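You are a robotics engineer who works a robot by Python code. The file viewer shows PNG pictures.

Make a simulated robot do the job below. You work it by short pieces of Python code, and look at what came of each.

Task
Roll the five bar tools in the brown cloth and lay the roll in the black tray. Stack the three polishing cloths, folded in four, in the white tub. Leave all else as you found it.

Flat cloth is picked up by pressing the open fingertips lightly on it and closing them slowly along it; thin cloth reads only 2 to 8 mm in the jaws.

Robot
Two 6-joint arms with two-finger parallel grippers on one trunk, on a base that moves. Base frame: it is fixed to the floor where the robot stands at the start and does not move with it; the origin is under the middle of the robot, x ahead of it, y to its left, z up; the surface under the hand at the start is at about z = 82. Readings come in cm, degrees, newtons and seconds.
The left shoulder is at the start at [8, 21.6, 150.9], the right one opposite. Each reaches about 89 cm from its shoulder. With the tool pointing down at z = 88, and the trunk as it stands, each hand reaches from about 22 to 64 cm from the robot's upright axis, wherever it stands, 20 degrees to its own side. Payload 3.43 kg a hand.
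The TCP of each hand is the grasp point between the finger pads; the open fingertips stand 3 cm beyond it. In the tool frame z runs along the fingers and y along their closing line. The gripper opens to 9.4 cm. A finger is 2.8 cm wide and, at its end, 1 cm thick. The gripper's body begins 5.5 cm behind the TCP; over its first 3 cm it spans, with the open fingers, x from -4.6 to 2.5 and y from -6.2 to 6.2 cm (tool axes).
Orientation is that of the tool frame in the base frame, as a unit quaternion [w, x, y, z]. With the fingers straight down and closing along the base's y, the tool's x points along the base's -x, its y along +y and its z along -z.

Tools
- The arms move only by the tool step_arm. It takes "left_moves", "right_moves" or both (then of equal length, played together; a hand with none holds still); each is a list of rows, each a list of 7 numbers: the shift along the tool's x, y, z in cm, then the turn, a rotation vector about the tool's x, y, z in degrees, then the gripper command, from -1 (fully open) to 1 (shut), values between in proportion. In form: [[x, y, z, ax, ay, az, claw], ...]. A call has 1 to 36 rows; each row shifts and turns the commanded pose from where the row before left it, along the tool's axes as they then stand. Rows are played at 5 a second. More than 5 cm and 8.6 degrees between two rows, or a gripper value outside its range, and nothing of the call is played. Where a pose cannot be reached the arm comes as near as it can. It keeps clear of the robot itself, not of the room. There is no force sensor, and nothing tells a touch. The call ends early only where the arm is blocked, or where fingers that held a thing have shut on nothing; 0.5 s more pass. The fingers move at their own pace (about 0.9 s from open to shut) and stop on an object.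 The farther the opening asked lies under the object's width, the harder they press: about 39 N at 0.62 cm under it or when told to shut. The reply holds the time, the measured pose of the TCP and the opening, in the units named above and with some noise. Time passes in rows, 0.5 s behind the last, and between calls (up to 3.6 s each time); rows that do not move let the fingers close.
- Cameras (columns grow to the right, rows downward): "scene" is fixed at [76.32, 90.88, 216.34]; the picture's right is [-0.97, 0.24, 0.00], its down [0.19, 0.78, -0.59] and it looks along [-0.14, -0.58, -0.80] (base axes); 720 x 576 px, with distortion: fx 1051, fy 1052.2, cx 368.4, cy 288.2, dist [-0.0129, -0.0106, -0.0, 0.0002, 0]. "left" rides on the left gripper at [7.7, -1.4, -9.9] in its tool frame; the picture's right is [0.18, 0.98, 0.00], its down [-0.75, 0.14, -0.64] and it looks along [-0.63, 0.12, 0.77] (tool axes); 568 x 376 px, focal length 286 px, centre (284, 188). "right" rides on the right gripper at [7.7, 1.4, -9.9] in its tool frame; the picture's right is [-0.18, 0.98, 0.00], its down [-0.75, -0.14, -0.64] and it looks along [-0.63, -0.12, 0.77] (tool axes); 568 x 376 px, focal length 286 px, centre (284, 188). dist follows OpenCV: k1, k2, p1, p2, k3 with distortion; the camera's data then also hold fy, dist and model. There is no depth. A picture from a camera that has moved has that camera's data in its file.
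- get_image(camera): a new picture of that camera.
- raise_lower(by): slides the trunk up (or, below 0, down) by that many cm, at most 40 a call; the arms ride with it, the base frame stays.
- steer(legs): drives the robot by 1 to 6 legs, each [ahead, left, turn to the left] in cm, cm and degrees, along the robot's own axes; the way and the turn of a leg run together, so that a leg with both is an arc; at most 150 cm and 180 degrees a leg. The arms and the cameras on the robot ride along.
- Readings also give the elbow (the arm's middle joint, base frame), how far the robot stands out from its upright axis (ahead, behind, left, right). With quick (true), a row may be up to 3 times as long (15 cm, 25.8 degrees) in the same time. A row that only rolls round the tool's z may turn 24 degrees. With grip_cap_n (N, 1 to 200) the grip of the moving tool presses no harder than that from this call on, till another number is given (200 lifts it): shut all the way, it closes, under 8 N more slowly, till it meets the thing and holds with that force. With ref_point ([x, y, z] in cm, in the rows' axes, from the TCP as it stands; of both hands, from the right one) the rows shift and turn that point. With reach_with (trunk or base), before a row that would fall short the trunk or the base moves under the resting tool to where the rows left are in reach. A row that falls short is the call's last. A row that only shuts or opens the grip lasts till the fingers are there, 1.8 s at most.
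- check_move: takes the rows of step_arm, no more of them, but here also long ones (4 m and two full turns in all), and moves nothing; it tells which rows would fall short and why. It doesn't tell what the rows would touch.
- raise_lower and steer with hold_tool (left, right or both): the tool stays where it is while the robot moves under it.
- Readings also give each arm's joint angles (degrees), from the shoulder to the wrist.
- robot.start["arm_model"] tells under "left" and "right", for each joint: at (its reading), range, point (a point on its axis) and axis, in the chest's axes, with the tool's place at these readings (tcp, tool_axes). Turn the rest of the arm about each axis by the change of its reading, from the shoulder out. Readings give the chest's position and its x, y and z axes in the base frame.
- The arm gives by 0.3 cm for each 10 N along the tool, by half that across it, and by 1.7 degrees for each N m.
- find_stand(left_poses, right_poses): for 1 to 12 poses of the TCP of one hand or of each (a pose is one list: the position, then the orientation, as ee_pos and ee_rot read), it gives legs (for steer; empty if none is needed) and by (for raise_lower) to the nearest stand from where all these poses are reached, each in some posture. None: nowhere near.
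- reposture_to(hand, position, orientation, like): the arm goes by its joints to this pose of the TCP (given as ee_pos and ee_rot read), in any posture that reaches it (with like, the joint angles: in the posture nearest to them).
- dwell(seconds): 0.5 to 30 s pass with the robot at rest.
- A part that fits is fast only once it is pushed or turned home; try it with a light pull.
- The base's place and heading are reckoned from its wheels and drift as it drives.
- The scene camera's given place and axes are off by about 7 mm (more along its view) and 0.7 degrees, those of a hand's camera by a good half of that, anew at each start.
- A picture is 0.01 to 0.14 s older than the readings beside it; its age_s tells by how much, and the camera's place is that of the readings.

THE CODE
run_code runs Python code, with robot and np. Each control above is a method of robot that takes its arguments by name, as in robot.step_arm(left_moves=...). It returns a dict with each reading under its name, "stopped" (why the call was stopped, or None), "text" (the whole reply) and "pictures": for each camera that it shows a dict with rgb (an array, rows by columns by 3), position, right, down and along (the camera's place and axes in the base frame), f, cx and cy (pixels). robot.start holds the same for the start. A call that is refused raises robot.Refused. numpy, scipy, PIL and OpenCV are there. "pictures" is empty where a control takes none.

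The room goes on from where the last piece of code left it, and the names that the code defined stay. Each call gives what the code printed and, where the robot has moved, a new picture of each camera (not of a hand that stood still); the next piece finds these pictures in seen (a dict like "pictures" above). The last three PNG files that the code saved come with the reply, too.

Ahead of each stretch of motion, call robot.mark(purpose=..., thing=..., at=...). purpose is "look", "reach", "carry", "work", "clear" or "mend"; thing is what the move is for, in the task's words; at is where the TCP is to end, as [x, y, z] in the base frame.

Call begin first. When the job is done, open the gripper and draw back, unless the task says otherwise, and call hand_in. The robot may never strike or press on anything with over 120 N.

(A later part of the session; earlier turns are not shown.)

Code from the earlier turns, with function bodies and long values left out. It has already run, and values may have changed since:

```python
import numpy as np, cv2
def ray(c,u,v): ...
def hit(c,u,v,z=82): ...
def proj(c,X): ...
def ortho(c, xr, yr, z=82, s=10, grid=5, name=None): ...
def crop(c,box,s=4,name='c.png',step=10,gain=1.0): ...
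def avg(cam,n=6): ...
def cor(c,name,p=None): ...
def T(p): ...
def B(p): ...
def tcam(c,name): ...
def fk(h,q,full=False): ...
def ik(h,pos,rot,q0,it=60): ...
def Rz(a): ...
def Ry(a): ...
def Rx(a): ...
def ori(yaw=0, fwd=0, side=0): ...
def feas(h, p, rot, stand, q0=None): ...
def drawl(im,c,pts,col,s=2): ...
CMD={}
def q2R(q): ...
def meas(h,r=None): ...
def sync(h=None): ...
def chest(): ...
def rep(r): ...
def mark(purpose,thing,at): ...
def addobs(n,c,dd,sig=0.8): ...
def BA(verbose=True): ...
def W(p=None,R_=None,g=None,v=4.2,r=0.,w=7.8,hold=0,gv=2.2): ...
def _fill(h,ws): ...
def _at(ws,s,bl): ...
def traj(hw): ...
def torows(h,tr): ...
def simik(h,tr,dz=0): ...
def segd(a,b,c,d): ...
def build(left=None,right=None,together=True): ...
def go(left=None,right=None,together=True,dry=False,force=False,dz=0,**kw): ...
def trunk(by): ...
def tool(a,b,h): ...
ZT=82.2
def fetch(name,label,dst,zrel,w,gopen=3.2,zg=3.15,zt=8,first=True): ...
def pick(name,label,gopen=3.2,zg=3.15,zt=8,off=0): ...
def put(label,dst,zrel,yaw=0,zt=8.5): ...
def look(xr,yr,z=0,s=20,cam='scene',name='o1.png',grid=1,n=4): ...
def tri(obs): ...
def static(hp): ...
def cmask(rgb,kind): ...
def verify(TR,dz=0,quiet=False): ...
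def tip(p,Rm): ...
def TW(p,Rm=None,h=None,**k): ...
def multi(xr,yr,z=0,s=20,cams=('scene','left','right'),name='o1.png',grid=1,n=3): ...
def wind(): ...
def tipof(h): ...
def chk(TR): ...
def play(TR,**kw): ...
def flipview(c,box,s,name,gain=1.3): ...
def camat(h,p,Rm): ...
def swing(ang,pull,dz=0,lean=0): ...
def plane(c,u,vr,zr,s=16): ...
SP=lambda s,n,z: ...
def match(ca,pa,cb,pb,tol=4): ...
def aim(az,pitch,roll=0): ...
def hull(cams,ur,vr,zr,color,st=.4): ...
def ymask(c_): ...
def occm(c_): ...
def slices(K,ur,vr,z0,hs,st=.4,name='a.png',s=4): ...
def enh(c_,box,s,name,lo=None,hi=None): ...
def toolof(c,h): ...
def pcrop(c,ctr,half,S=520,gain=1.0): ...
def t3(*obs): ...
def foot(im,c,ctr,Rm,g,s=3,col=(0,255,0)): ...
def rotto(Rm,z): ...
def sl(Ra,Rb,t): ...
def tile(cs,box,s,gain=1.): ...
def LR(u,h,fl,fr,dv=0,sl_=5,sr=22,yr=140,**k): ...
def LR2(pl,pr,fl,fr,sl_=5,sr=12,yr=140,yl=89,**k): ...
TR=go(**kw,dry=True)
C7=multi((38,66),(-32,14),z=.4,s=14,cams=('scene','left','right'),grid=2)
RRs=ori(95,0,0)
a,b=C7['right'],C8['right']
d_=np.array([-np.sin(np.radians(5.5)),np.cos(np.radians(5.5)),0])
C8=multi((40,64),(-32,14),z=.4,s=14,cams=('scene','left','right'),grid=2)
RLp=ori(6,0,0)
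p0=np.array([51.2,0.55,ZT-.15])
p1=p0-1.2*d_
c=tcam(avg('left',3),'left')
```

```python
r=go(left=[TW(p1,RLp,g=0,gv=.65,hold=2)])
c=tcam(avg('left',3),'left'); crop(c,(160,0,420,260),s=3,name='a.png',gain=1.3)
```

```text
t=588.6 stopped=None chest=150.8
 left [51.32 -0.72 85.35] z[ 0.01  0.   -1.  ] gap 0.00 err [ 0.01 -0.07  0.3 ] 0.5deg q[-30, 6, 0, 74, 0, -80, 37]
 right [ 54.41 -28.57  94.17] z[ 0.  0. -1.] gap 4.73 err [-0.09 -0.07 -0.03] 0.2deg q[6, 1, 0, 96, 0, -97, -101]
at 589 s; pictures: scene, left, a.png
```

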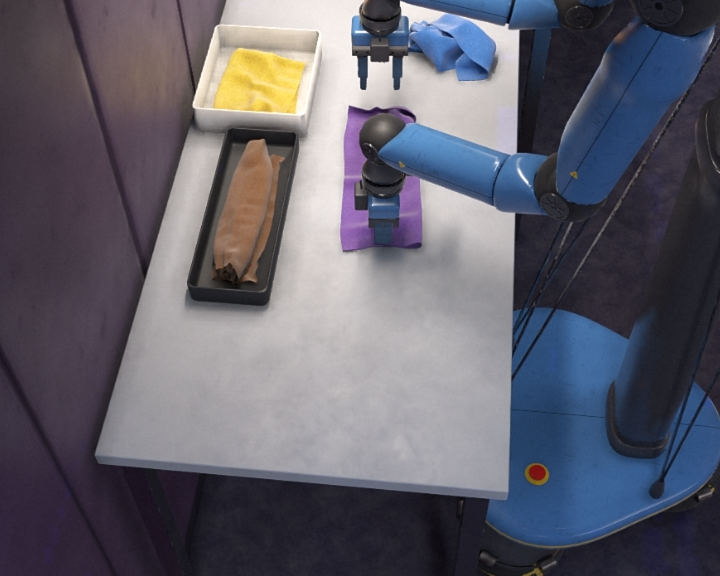

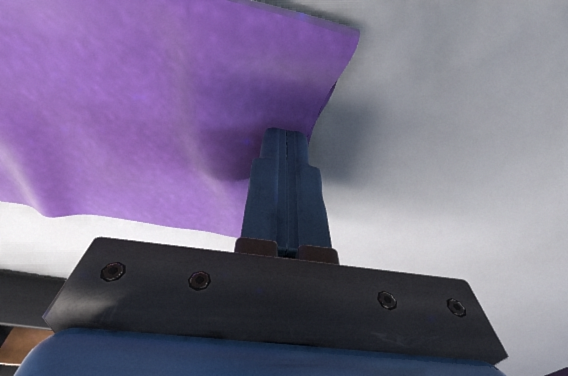

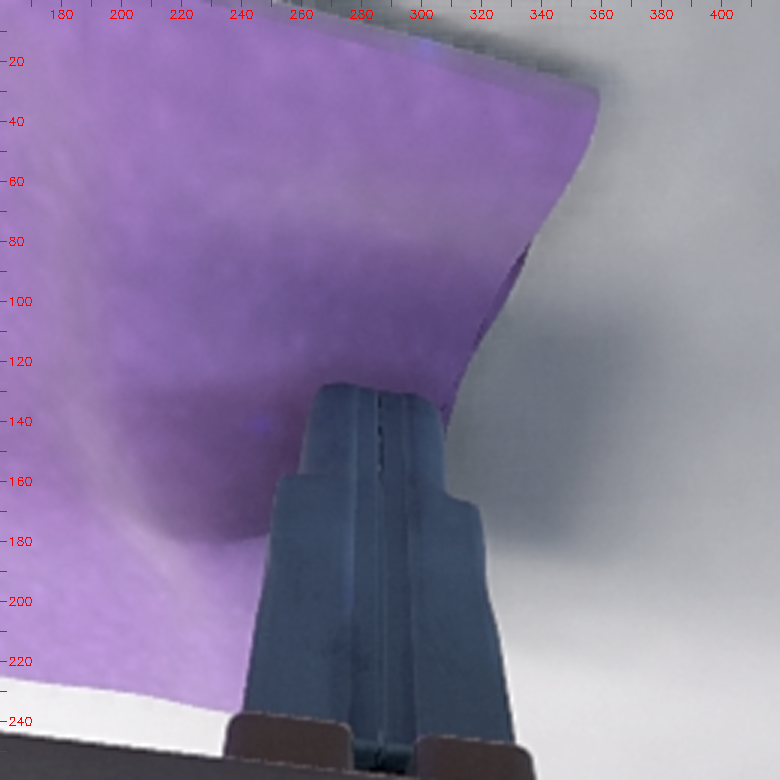

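```python
mark('mend','purple polishing cloth',tip((51.5,-3.0,ZT+3),RLp))
r=go(left=[TW((51.3,-0.8,ZT+1.8),RLp,v=1.2,r=.7),TW((51.5,-3.0,ZT+3),RLp,g=5.6,v=1.4,gv=1.8)])
C9=multi((40,64),(-34,8),z=.3,s=15,cams=('scene','left','right'),grid=2)
crop(C9['left'],(60,0,460,260),s=3,name='a.png',gain=1.3)
crop(C9['scene'],(320,90,450,270),s=5,name='c.png',gain=1.1)
```

```text
t=590.3 stopped=None chest=150.8
 left [51.5  -3.03 88.37] z[ 0.  0. -1.] gap 5.56 err [-0.   -0.03  0.17] 0.1deg q[-33, 7, 0, 79, 0, -85, 39]
 right [ 54.44 -28.59  94.16] z[ 0.  0. -1.] gap 4.73 err [-0.06 -0.09 -0.04] 0.2deg q[6, 1, 0, 96, 0, -97, -101]
at 590 s; pictures: scene, left, o1.png, a.png, c.png
```

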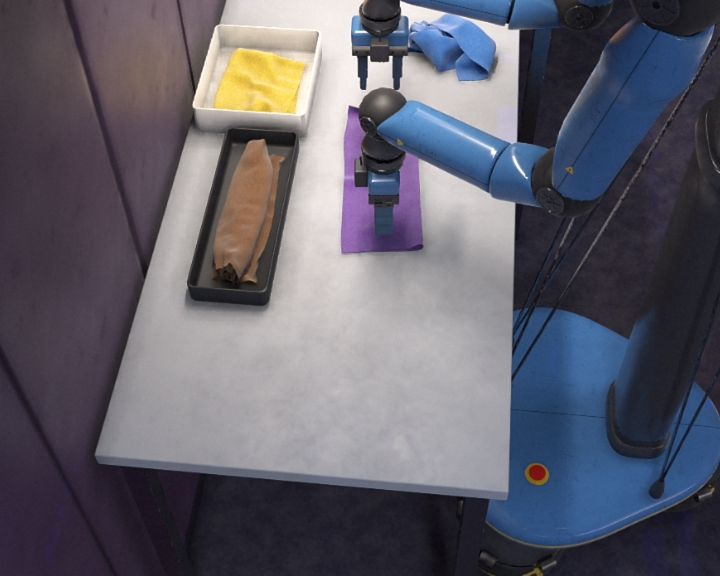

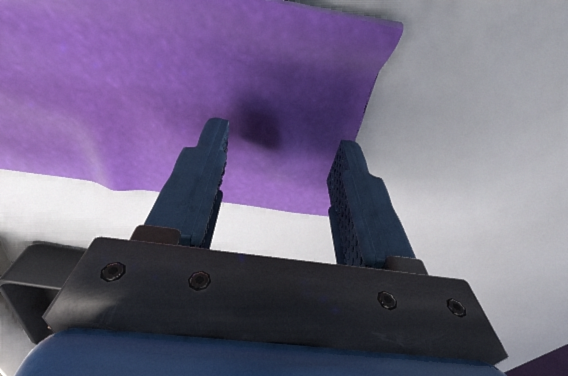

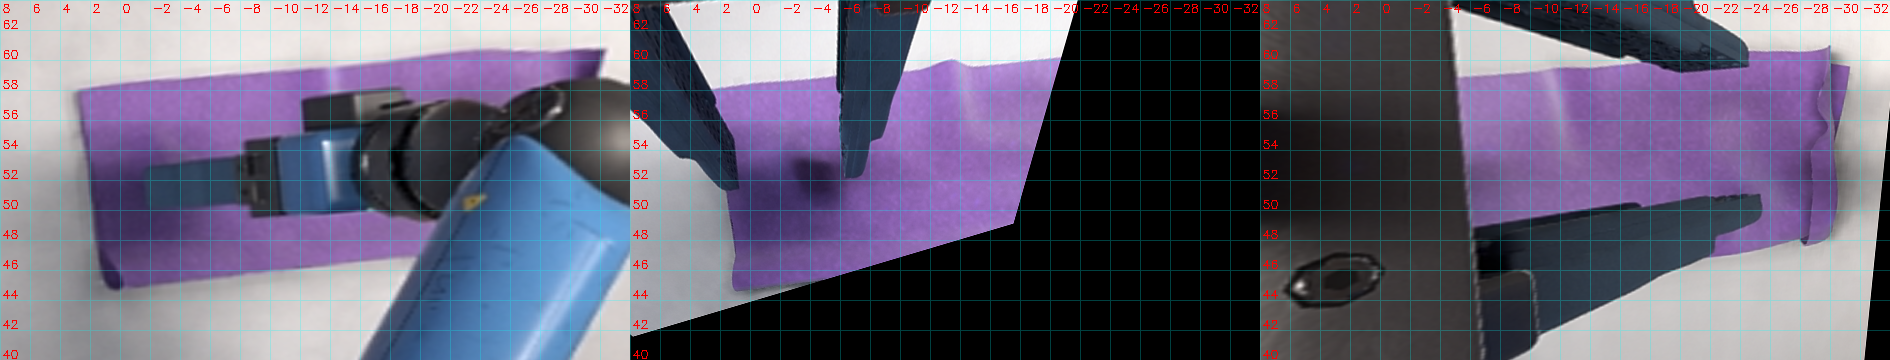

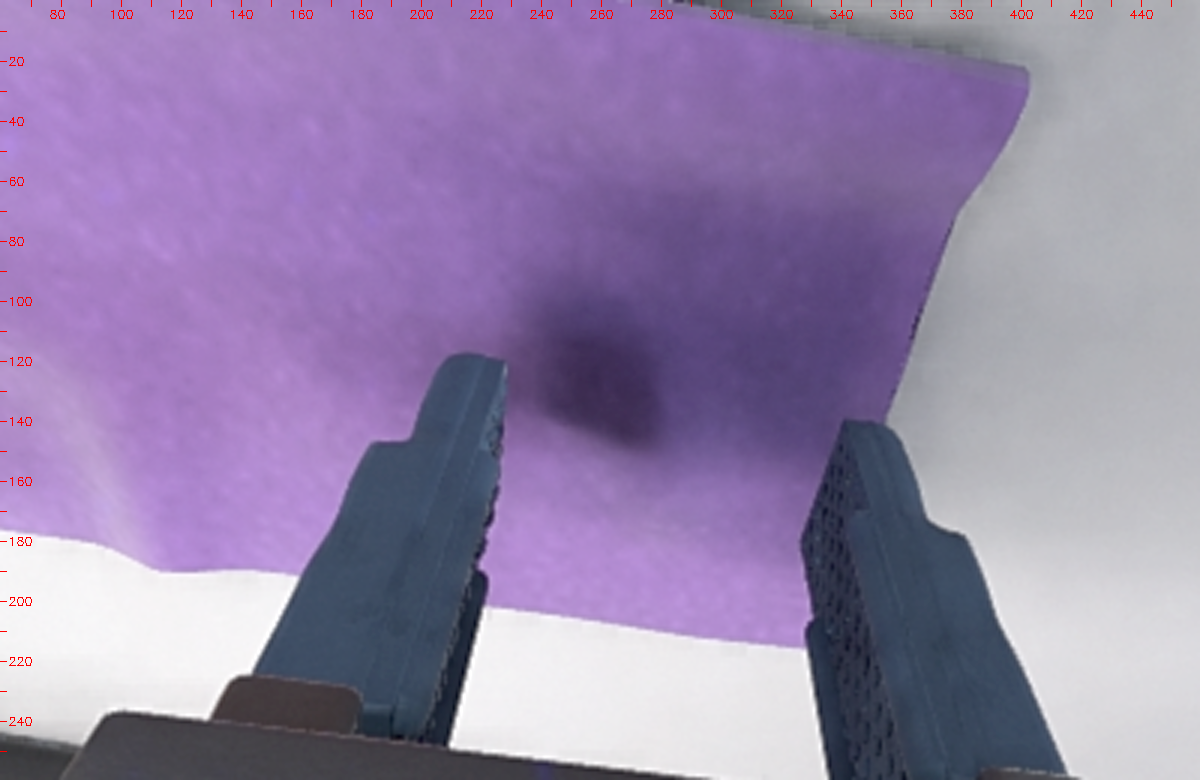

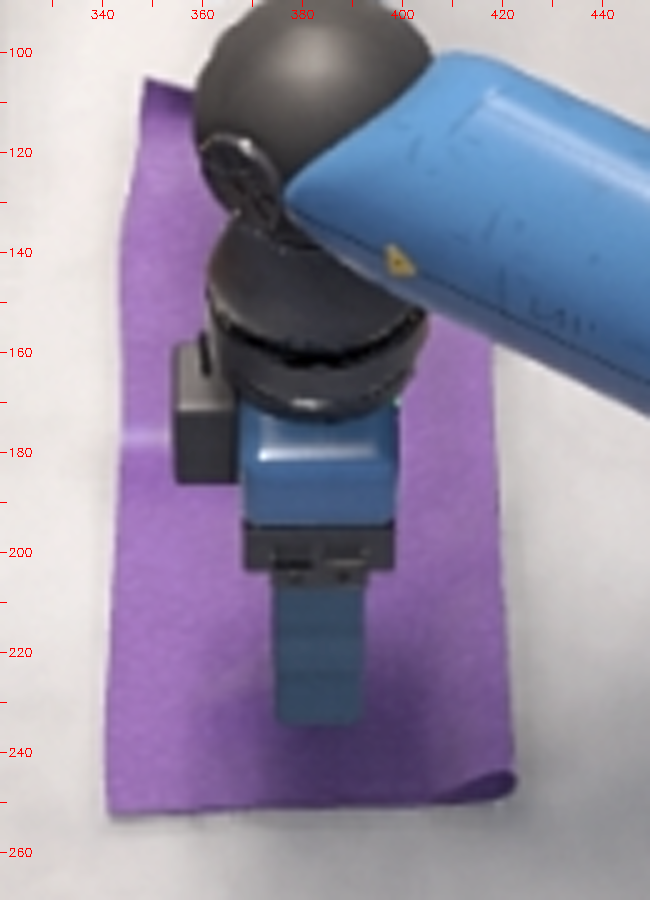

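```python
RLp=ori(7,0,0)
p0=np.array([51.8,-2.0,ZT-.4]); p1=p0-1.2*d_
mark('mend','purple polishing cloth',tip(p1,RLp))
r=go(left=[TW(p0+[0,0,1.4],RLp,g=5.0,v=1.2),TW(p0,RLp,v=.6,hold=1),TW(p1,RLp,g=0,gv=.55,hold=2)])
c=tcam(avg('left',3),'left'); crop(c,(160,0,420,260),s=3,name='a.png',gain=1.3)
```

```text
t=594.8 stopped=None chest=150.8
 left [51.97 -3.21 85.32] z[ 0.01  0.   -1.  ] gap 0.39 err [ 0.06 -0.01  0.52] 0.4deg q[-33, 9, 0, 70, 0, -79, 40]
 right [ 54.35 -28.55  94.17] z[ 0.  0. -1.] gap 4.73 err [-0.15 -0.05 -0.03] 0.3deg q[6, 1, 0, 96, 0, -97, -101]
at 595 s; pictures: scene, left, a.png
```

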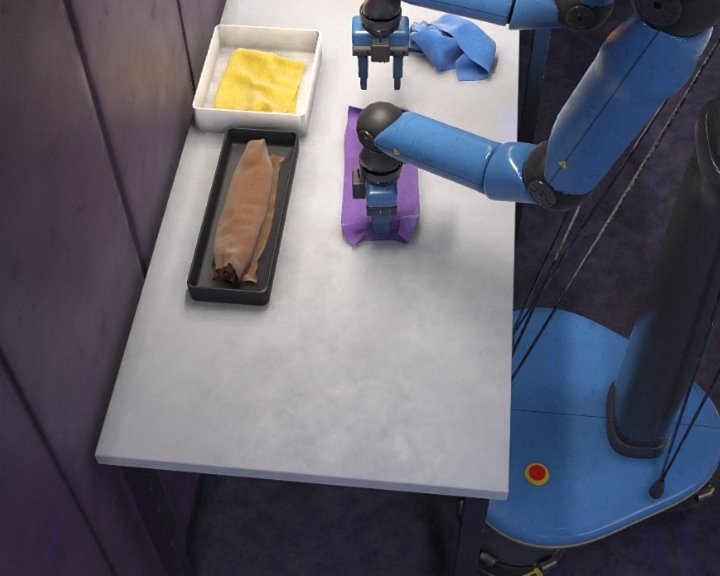

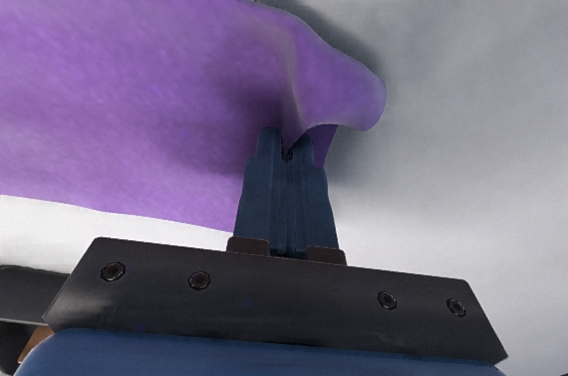

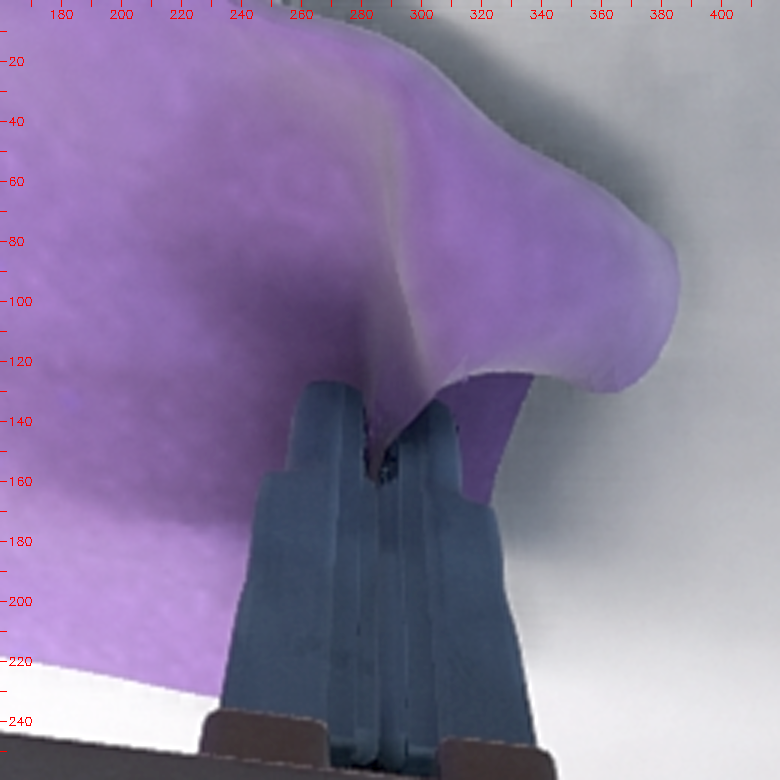

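```python
mark('work','purple polishing cloth',tip((50.3,-35,ZT+.4),RRs))
r=go(right=[TW((49.6,-24.5,ZT+3.2),RRs,g=0,v=2,r=1.2),TW((49.4,-25.0,ZT+.4),RRs,v=1.2,r=.4),TW((50.2,-34.0,ZT+.35),RRs,v=1.2,r=.5),TW((52,-35,ZT+5),RRs,v=1.8,r=1.5),TW((54.5,-33,ZT+10),RRs,g=4.8,v=2)])
C9=multi((40,64),(-38,4),z=.3,s=15,cams=('scene','left','right'),grid=2)
crop(C9['right'],(100,0,500,260),s=3,name='d.png',gain=1.1)
```

```text
t=600.0 stopped=None chest=150.8
 left [52.02 -3.39 85.32] z[ 0. -0. -1.] gap 0.39 err [ 0.1  -0.2   0.52] 0.3deg q[-33, 9, 0, 70, 0, -79, 40]
 right [ 54.36 -33.11  95.09] z[ 0. -0. -1.] gap 4.76 err [-0.14 -0.11 -0.11] 0.4deg q[13, 2, 0, 96, 0, -98, -108]
at 600 s; pictures: scene, right, o1.png, d.png
```

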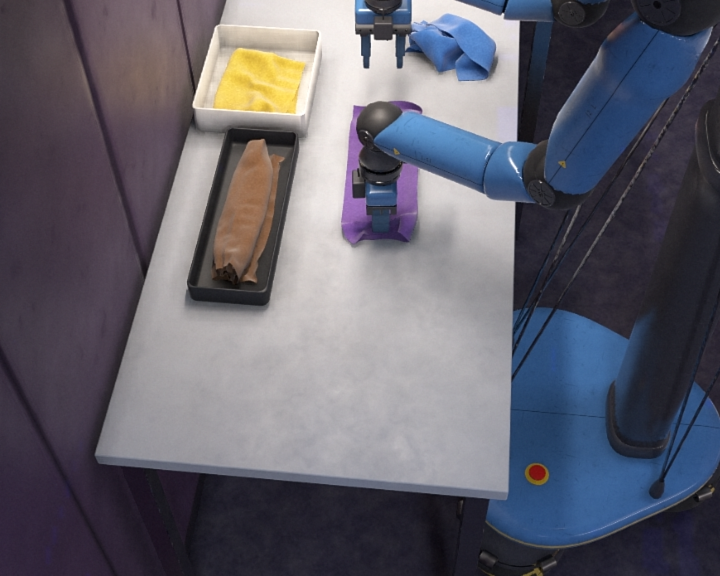

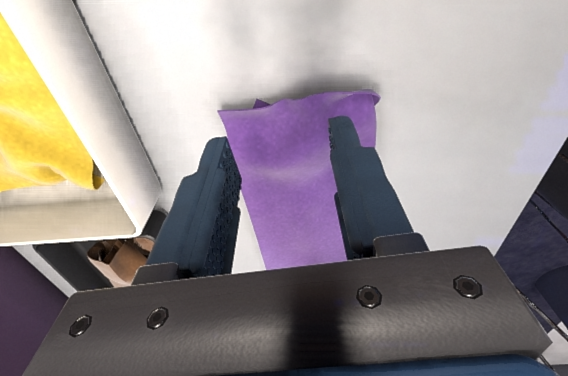

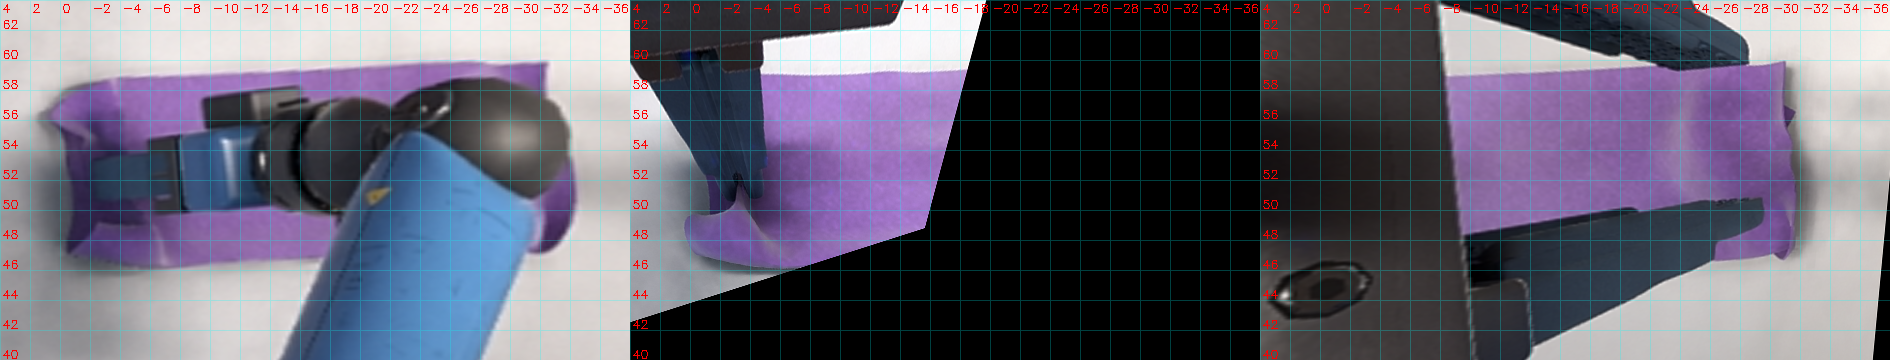

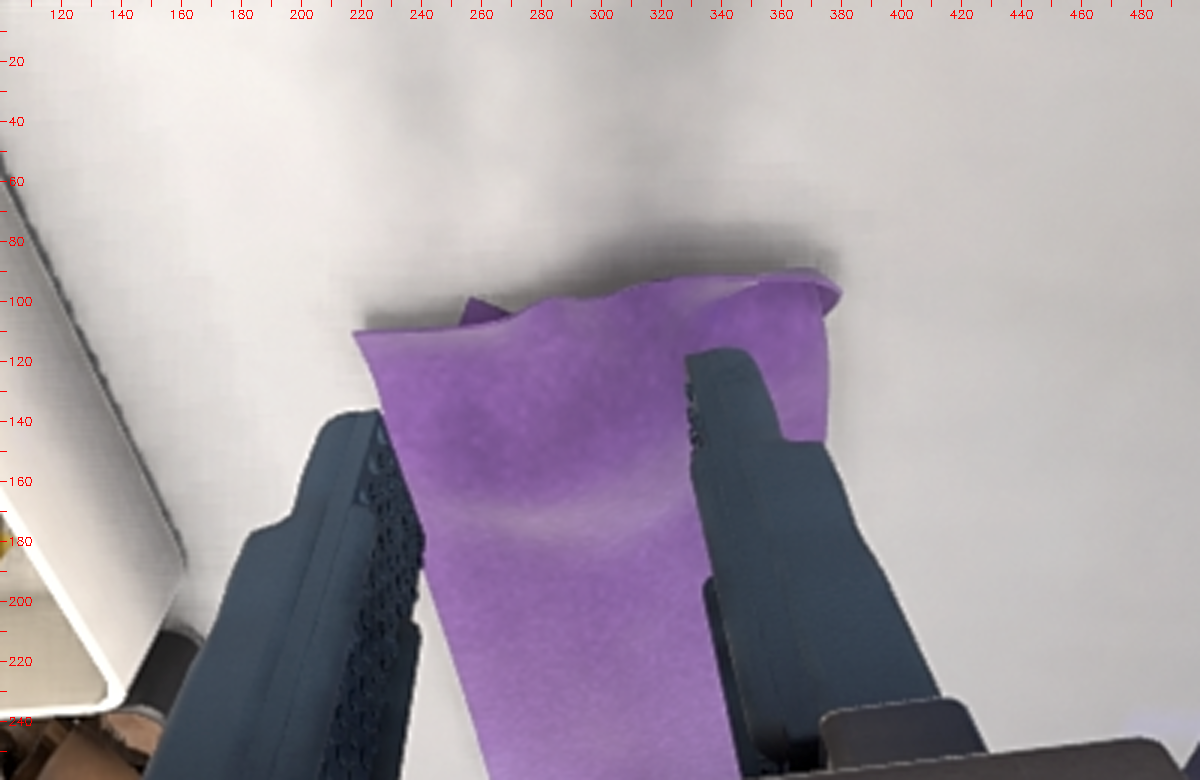

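```python
RL2=ori(4,0,3)
mark('work','purple polishing cloth',tip((52,5.5,ZT+3),RL2))
r=go(left=[TW((52,-2.5,ZT+1.6),RLp,v=1.2,r=1),TW((52,5.5,ZT+3),RL2,v=1.6)])
C9=multi((40,64),(-34,10),z=.3,s=14,cams=('scene','left','right'),grid=2)
crop(C9['right'],(160,60,460,280),s=4,name='d.png',gain=1.1)
crop(C9['scene'],(320,100,450,290),s=5,name='c.png',gain=1.1)
```

```text
t=602.1 stopped=None chest=150.8
 left [51.98  5.34 88.33] z[ 0.    0.05 -1.  ] gap 0.36 err [-0.02 -0.    0.13] 0.3deg q[-23, 2, 0, 85, -3, -87, 28]
 right [ 54.42 -33.09  95.09] z[ 0. -0. -1.] gap 4.76 err [-0.08 -0.09 -0.11] 0.3deg q[13, 2, 0, 96, 0, -98, -108]
at 602 s; pictures: scene, left, o1.png, d.png, c.png
```

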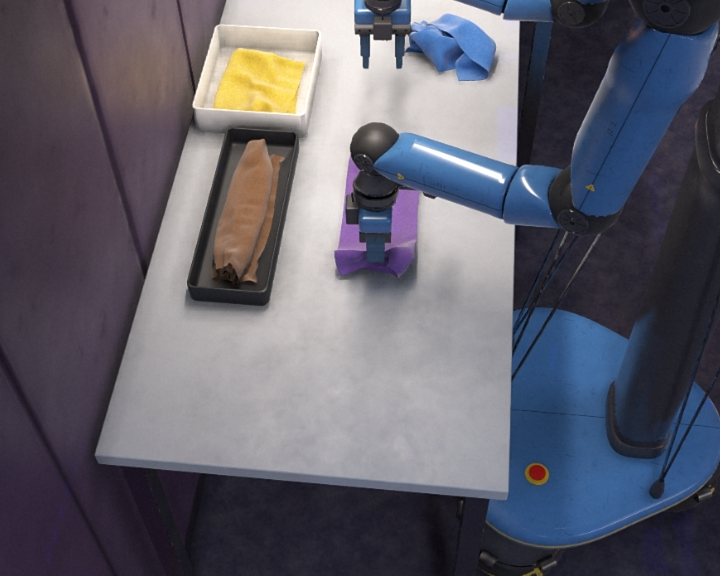

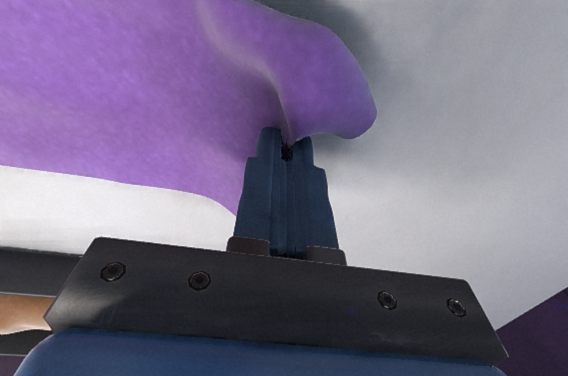

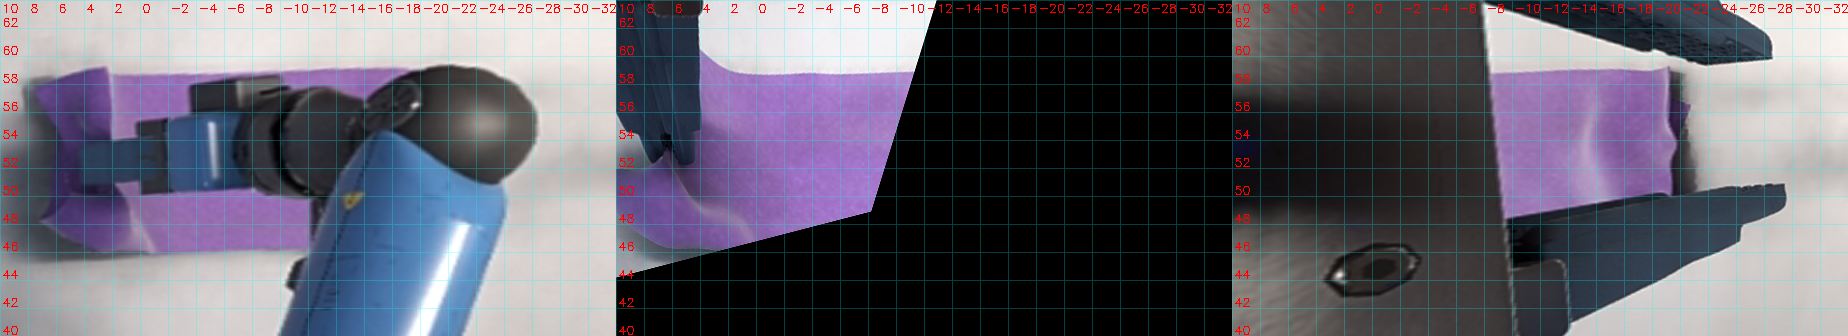

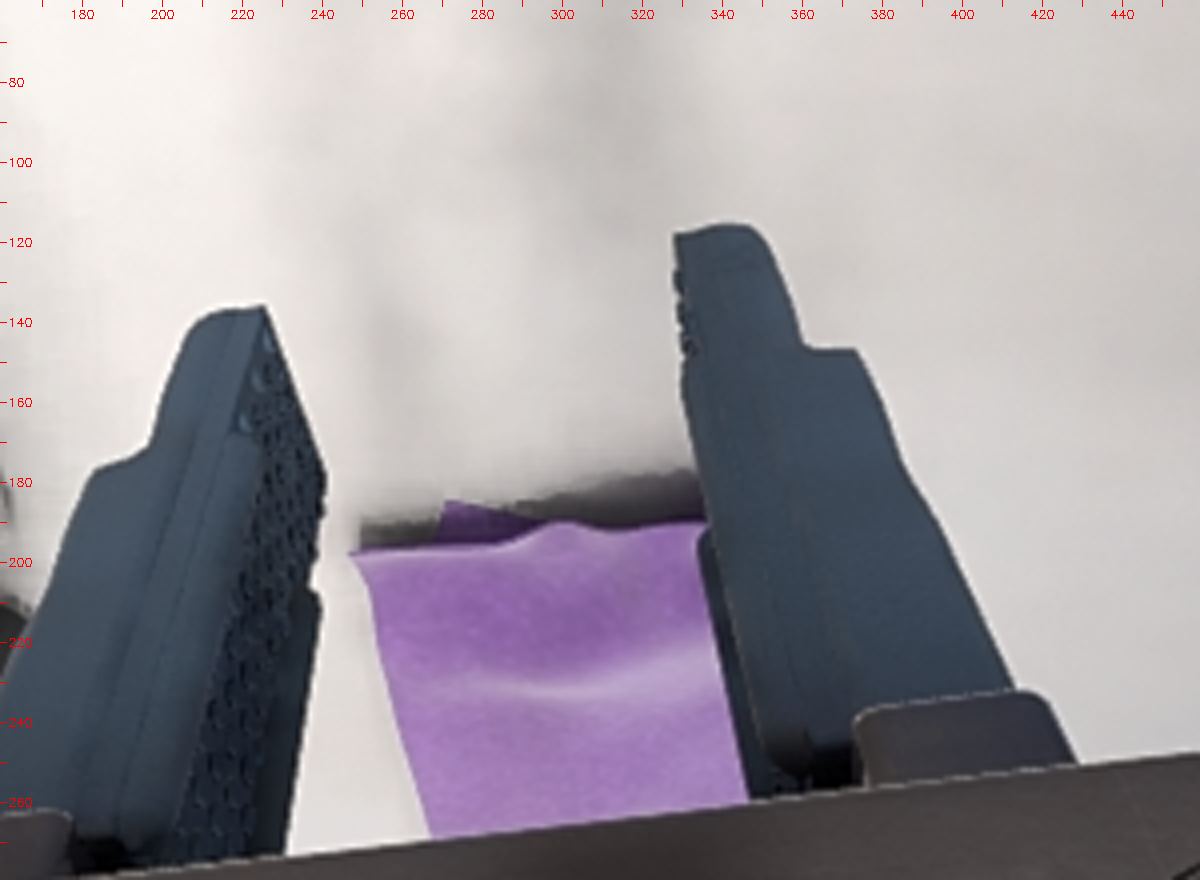

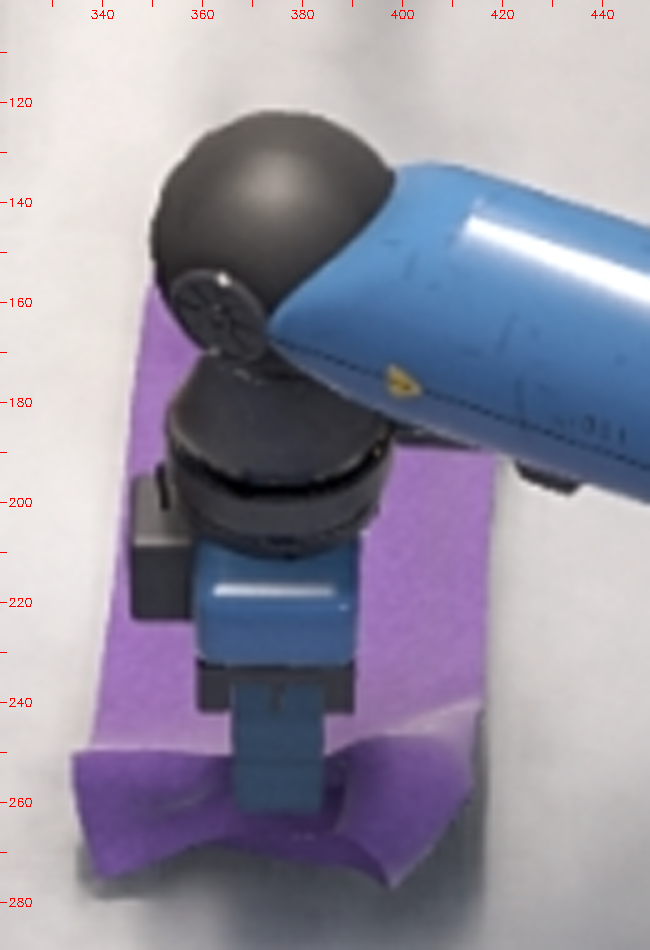

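```python
RRs=ori(92,0,0)
mark('mend','purple polishing cloth',tip((47.1,-27,ZT+.2),RRs))
kw=dict(right=[TW((47.2,-17.5,ZT+4),RRs,g=0,v=2.6,r=1.5),TW((46.9,-16.8,ZT+.25),RRs,v=1.2,r=.4),TW((47.1,-27.0,ZT+.15),RRs,v=1.2,r=.5),TW((49,-28,ZT+5),RRs,v=1.8,r=1.5),TW((52.5,-27,ZT+10),RRs,g=4.8,v=2)])
go(**kw,dry=True)
r=go(**kw)
C9=multi((40,64),(-34,10),z=.3,s=14,cams=('scene','left','right'),grid=2)
crop(C9['right'],(160,40,460,280),s=4,name='d.png',gain=1.1)
```

```text
right rows 26 ik miss 0.02cm 0.0deg @10 max dq 5 j6 min -99 j4 min 89 elbow zmin 114 body low 8.7 qend [4, -2, 0, 101, 0, -99, -96]
arm-arm clearance 10.7 @9
t=607.8 stopped=None chest=150.8
 left [51.96  5.33 88.32] z[ 0.    0.05 -1.  ] gap 0.36 err [-0.04 -0.02  0.12] 0.2deg q[-23, 2, 0, 84, -3, -87, 27]
 right [ 52.43 -27.09  95.18] z[ 0. -0. -1.] gap 4.86 err [-0.07 -0.09 -0.02] 0.2deg q[4, -3, 0, 102, 0, -99, -96]
at 608 s; pictures: scene, right, o1.png, d.png
```

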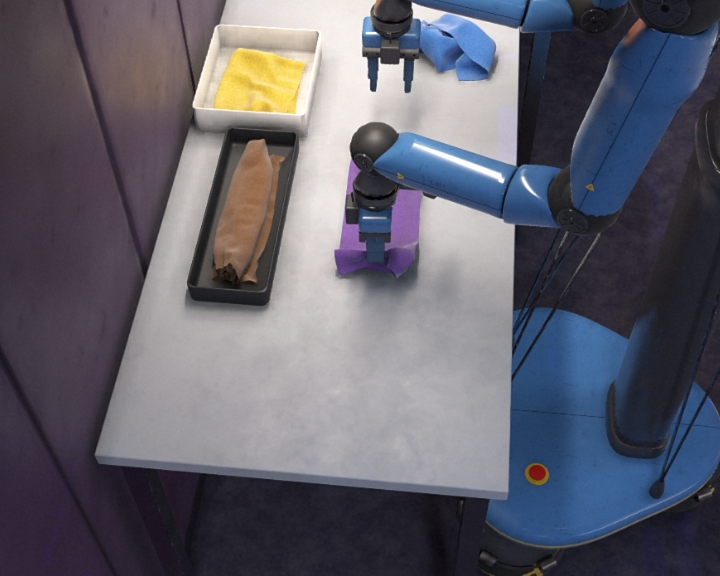

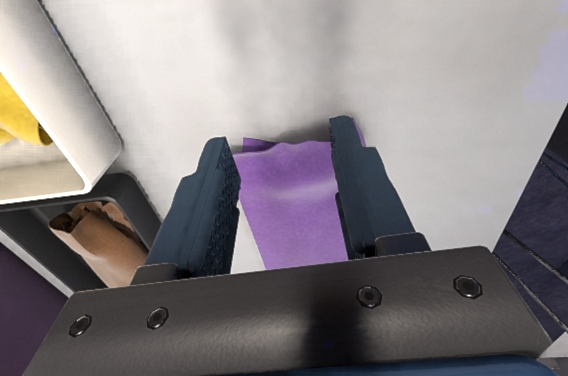

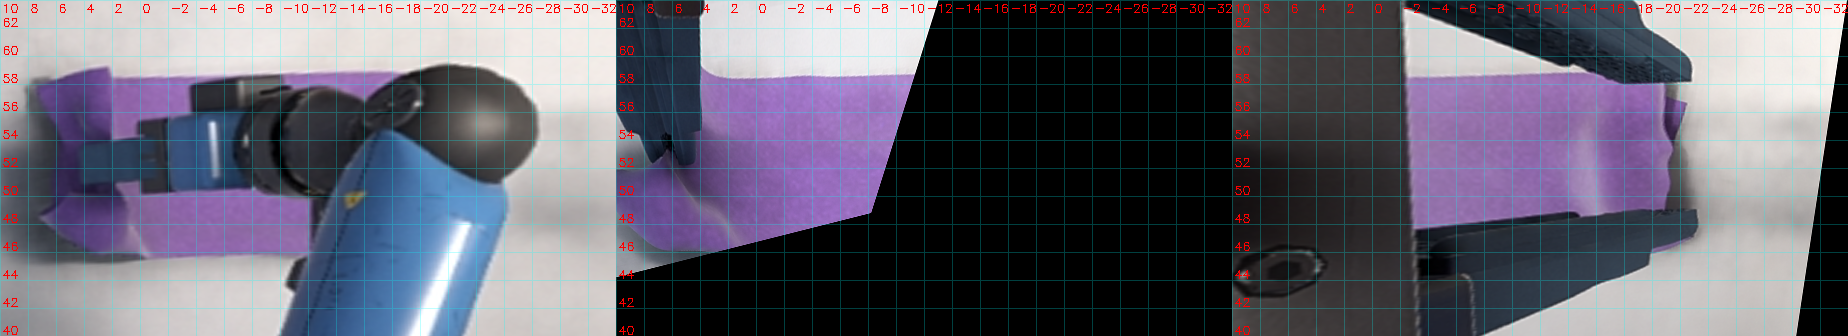

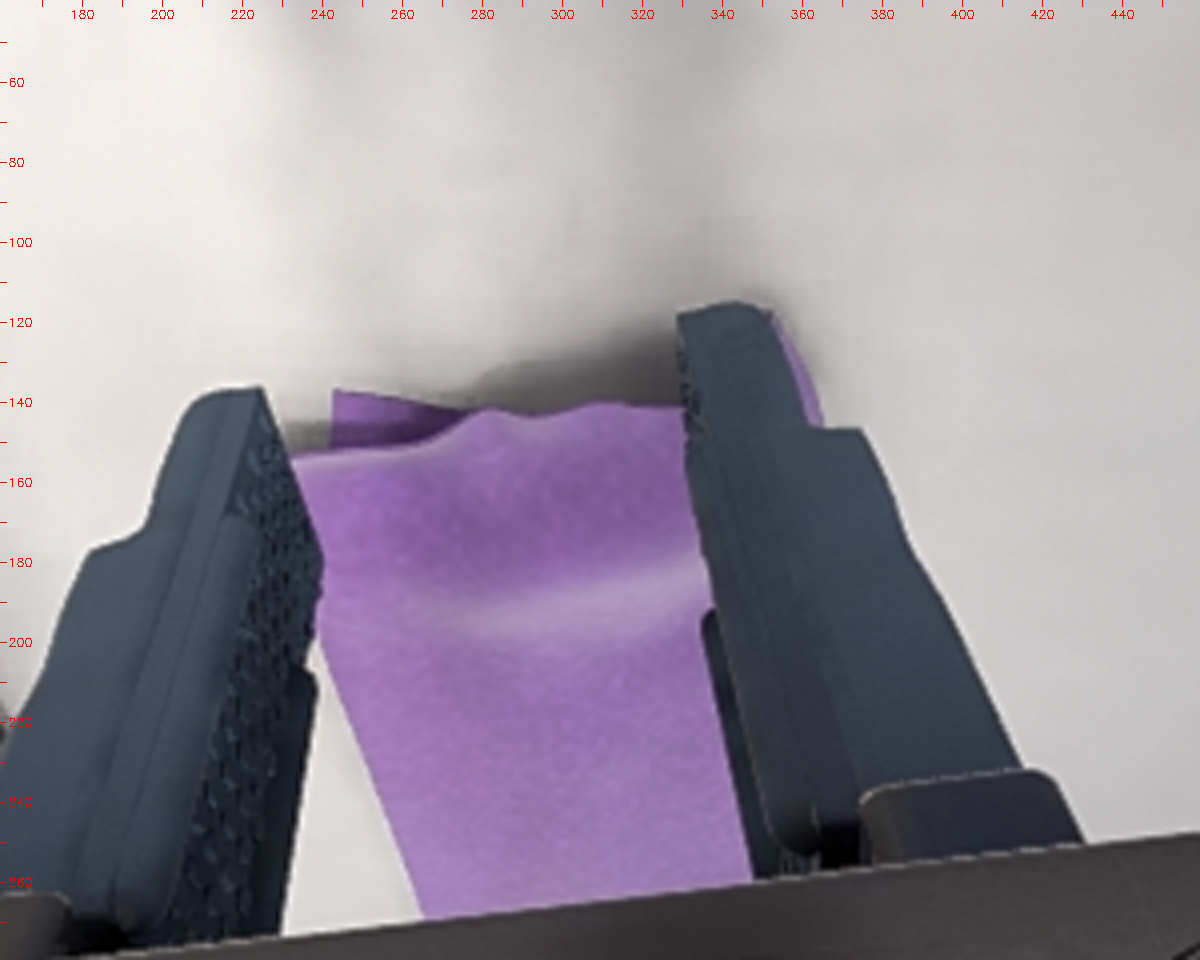

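```python
RRv=ori(90,0,32)
mark('look','purple polishing cloth',tip((53,-32,ZT+5),RRv))
kw=dict(right=[TW((53,-32,ZT+5),RRv,g=7,v=2.2)])
r=go(**kw)
cv_=tcam(avg('right',6),'right'); crop(cv_,(170,120,390,280),s=5,name='d.png',gain=1.15)
```

```text
t=609.7 stopped=None chest=150.8
 left [51.94  5.35 88.32] z[ 0.    0.05 -1.  ] gap 0.36 err [-0.06  0.01  0.12] 0.2deg q[-23, 2, 0, 84, -3, -87, 27]
 right [ 52.91 -33.69  89.7 ] z[-0.    0.53 -0.85] gap 7.05 err [-0.09 -0.1  -0.04] 0.2deg q[30, 8, 0, 73, 27, -98, -120]
at 610 s; pictures: scene, right, d.png
```

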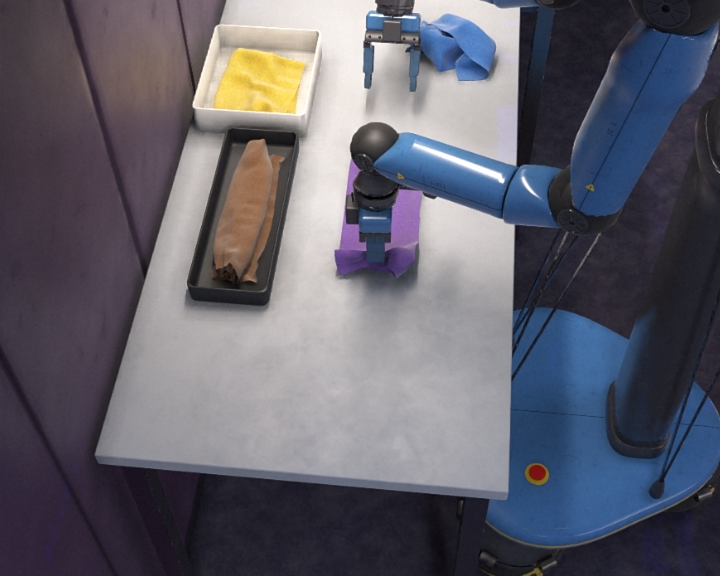

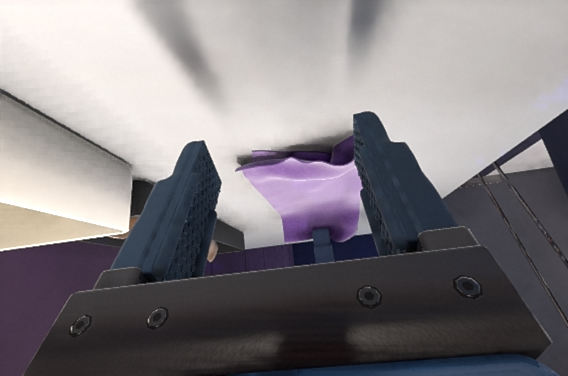

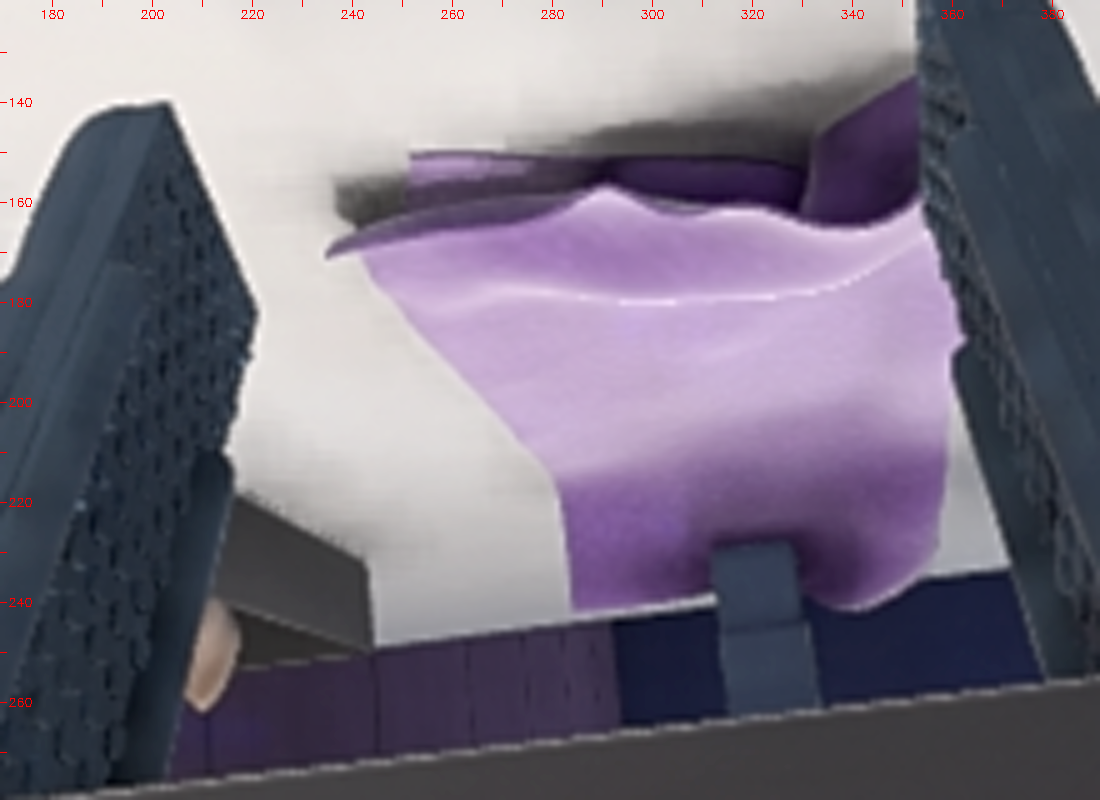

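```python
def LW(v,h,s,u=52.2,**k): return TW((u,v,ZT+h),ori(1,0,s),**k)
kw=dict(left=[LW(2.8,7.0,5,v=1.8,r=2),LW(-3,9,8,v=2.2,r=3),LW(-10,8.2,11,v=2.2,r=3),LW(-14.8,4.8,12,v=1.8,r=1.5),LW(-16.4,2.2,12,v=1.3)])
TR=go(**kw,dry=True); chk(TR)
mark('work','purple polishing cloth',kw['left'][-1]['p'])
r=go(**kw)
C9=multi((40,64),(-30,4),z=.5,s=17,cams=('scene','left','right'),grid=2)
crop(C9['right'],(170,120,390,280),s=4,name='d.png',gain=1.15)
crop(C9['left'],(60,0,560,260),s=2,name='a.png',gain=1.2)
```

```text
Traceback (most recent call last):
  File "code242", line 3, in <module>
    kw=dict(left=[LW(2.8,7.0,5,v=1.8,r=2),LW(-3,9,8,v=2.2,r=3),LW(-10,8.2,11,v=2.2,r=3),LW(-14.8,4.8,12,v=1.8,r=1.5),LW(-16.4,2.2,12,v=1.3)])
                  ~~^^^^^^^^^^^^^^^^^^^^^
TypeError: LW() got multiple values for argument 'v'
at 610 s; pictures: none, as the robot has not moved
```

```python
def LW(y,h,s,u=52.2,**k): return TW((u,y,ZT+h),ori(1,0,s),**k)
kw=dict(left=[LW(2.8,7.0,5,v=1.8,r=2),LW(-3,9,8,v=2.2,r=3),LW(-10,8.2,11,v=2.2,r=3),LW(-14.8,4.8,12,v=1.8,r=1.5),LW(-16.4,2.2,12,v=1.3)])
TR=go(**kw,dry=True); chk(TR)
mark('work','purple polishing cloth',kw['left'][-1]['p'])
r=go(**kw)
C9=multi((40,64),(-30,4),z=.5,s=17,cams=('scene','left','right'),grid=2)
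crop(C9['right'],(170,120,390,280),s=4,name='d.png',gain=1.15)
crop(C9['left'],(60,0,560,260),s=2,name='a.png',gain=1.2)
```

```text
left rows 16 ik miss 0.01cm 0.0deg @0 max dq 8 j6 min -99 j4 min 28 elbow zmin 115 body low 9.2 qend [-50, 37, 0, 28, -8, -74, 54]
arm-arm clearance 7.8 @15
every row is in reach
t=613.3 stopped=None chest=150.8
 left [ 52.24 -17.06  87.51] z[ 0.    0.21 -0.98] gap 0.36 err [ 0.04 -0.04  0.18] 0.3deg q[-50, 36, 0, 31, -8, -76, 53]
 right [ 52.97 -33.73  89.63] z[-0.    0.53 -0.85] gap 7.05 err [-0.03 -0.14 -0.11] 0.2deg q[30, 8, 0, 73, 27, -98, -120]
at 614 s; pictures: scene, left, o1.png, d.png, a.png
```

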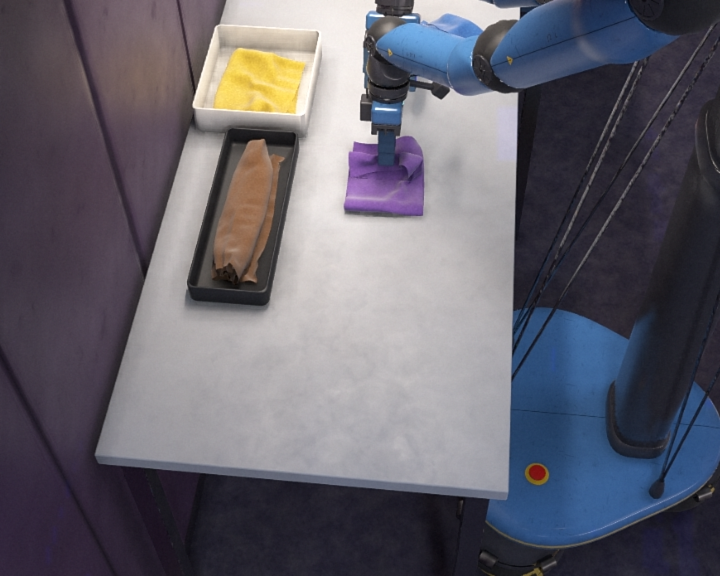

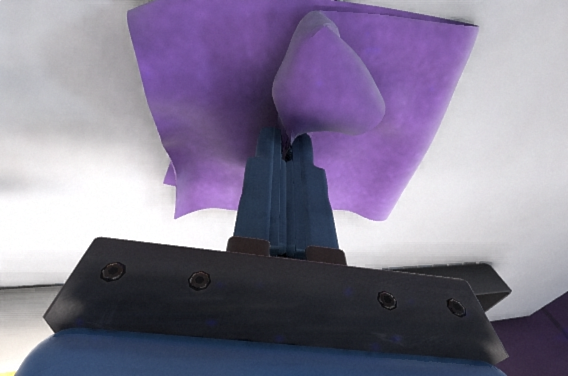

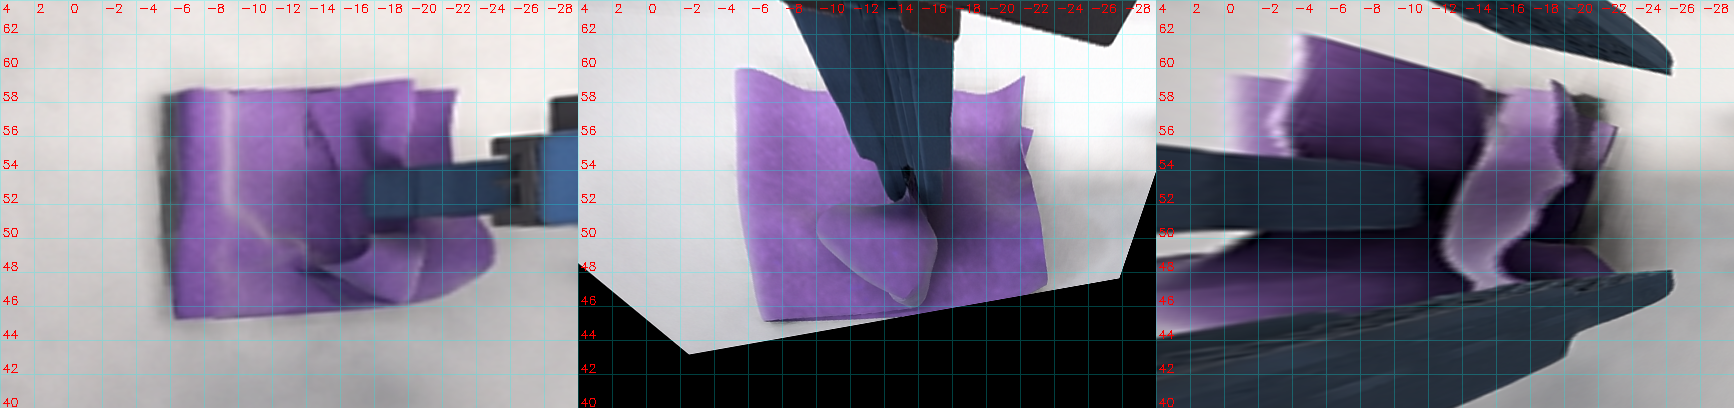

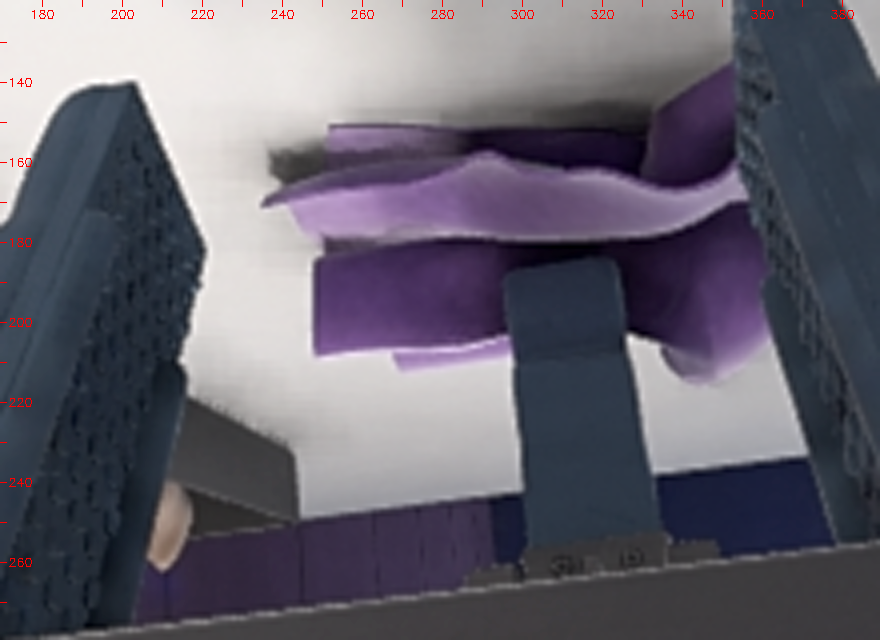

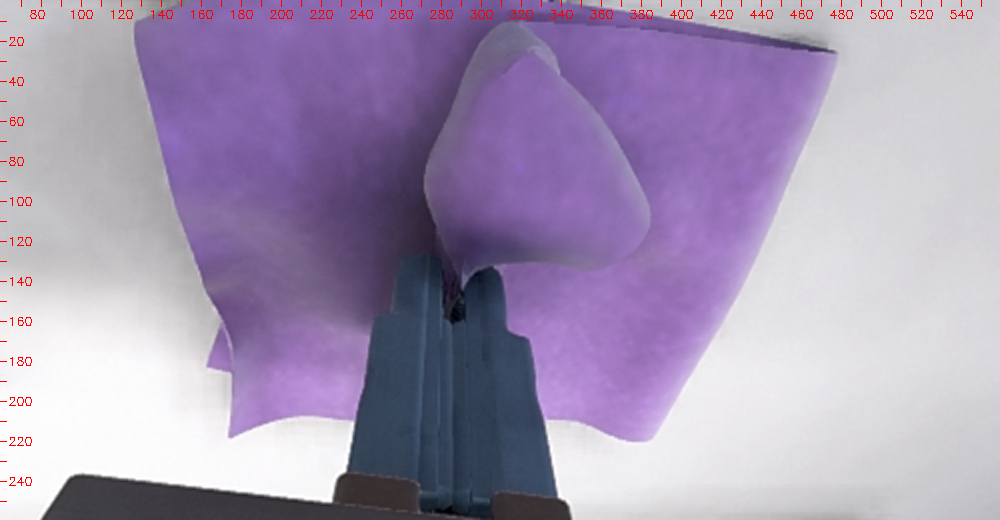

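```python
mark('clear','purple polishing cloth',tip((52.2,-13.5,ZT+7),ori(1,0,0)))
r=go(left=[LW(-16.9,2.4,10,g=3.6,gv=1.3,hold=1),LW(-17.2,5.5,7,v=1.6,r=1.5),LW(-13.5,7,0,v=1.8)])
C9=multi((40,64),(-30,4),z=.8,s=17,cams=('scene','left'),grid=2)
crop(tcam(avg('right',3),'right'),(170,120,390,280),s=4,name='d.png',gain=1.15)
crop(C9['scene'],(325,115,445,235),s=7,name='c.png',gain=1.1)
```

```text
t=616.3 stopped=None chest=150.8
 left [ 52.17 -13.44  92.44] z[ 0. -0. -1.] gap 3.59 err [-0.03  0.06  0.24] 0.3deg q[-43, 18, 0, 71, 0, -88, 45]
 right [ 52.97 -33.7   89.63] z[-0.    0.53 -0.85] gap 7.05 err [-0.03 -0.11 -0.11] 0.2deg q[30, 8, 0, 73, 27, -98, -120]
at 616 s; pictures: scene, left, o1.png, d.png, c.png
```

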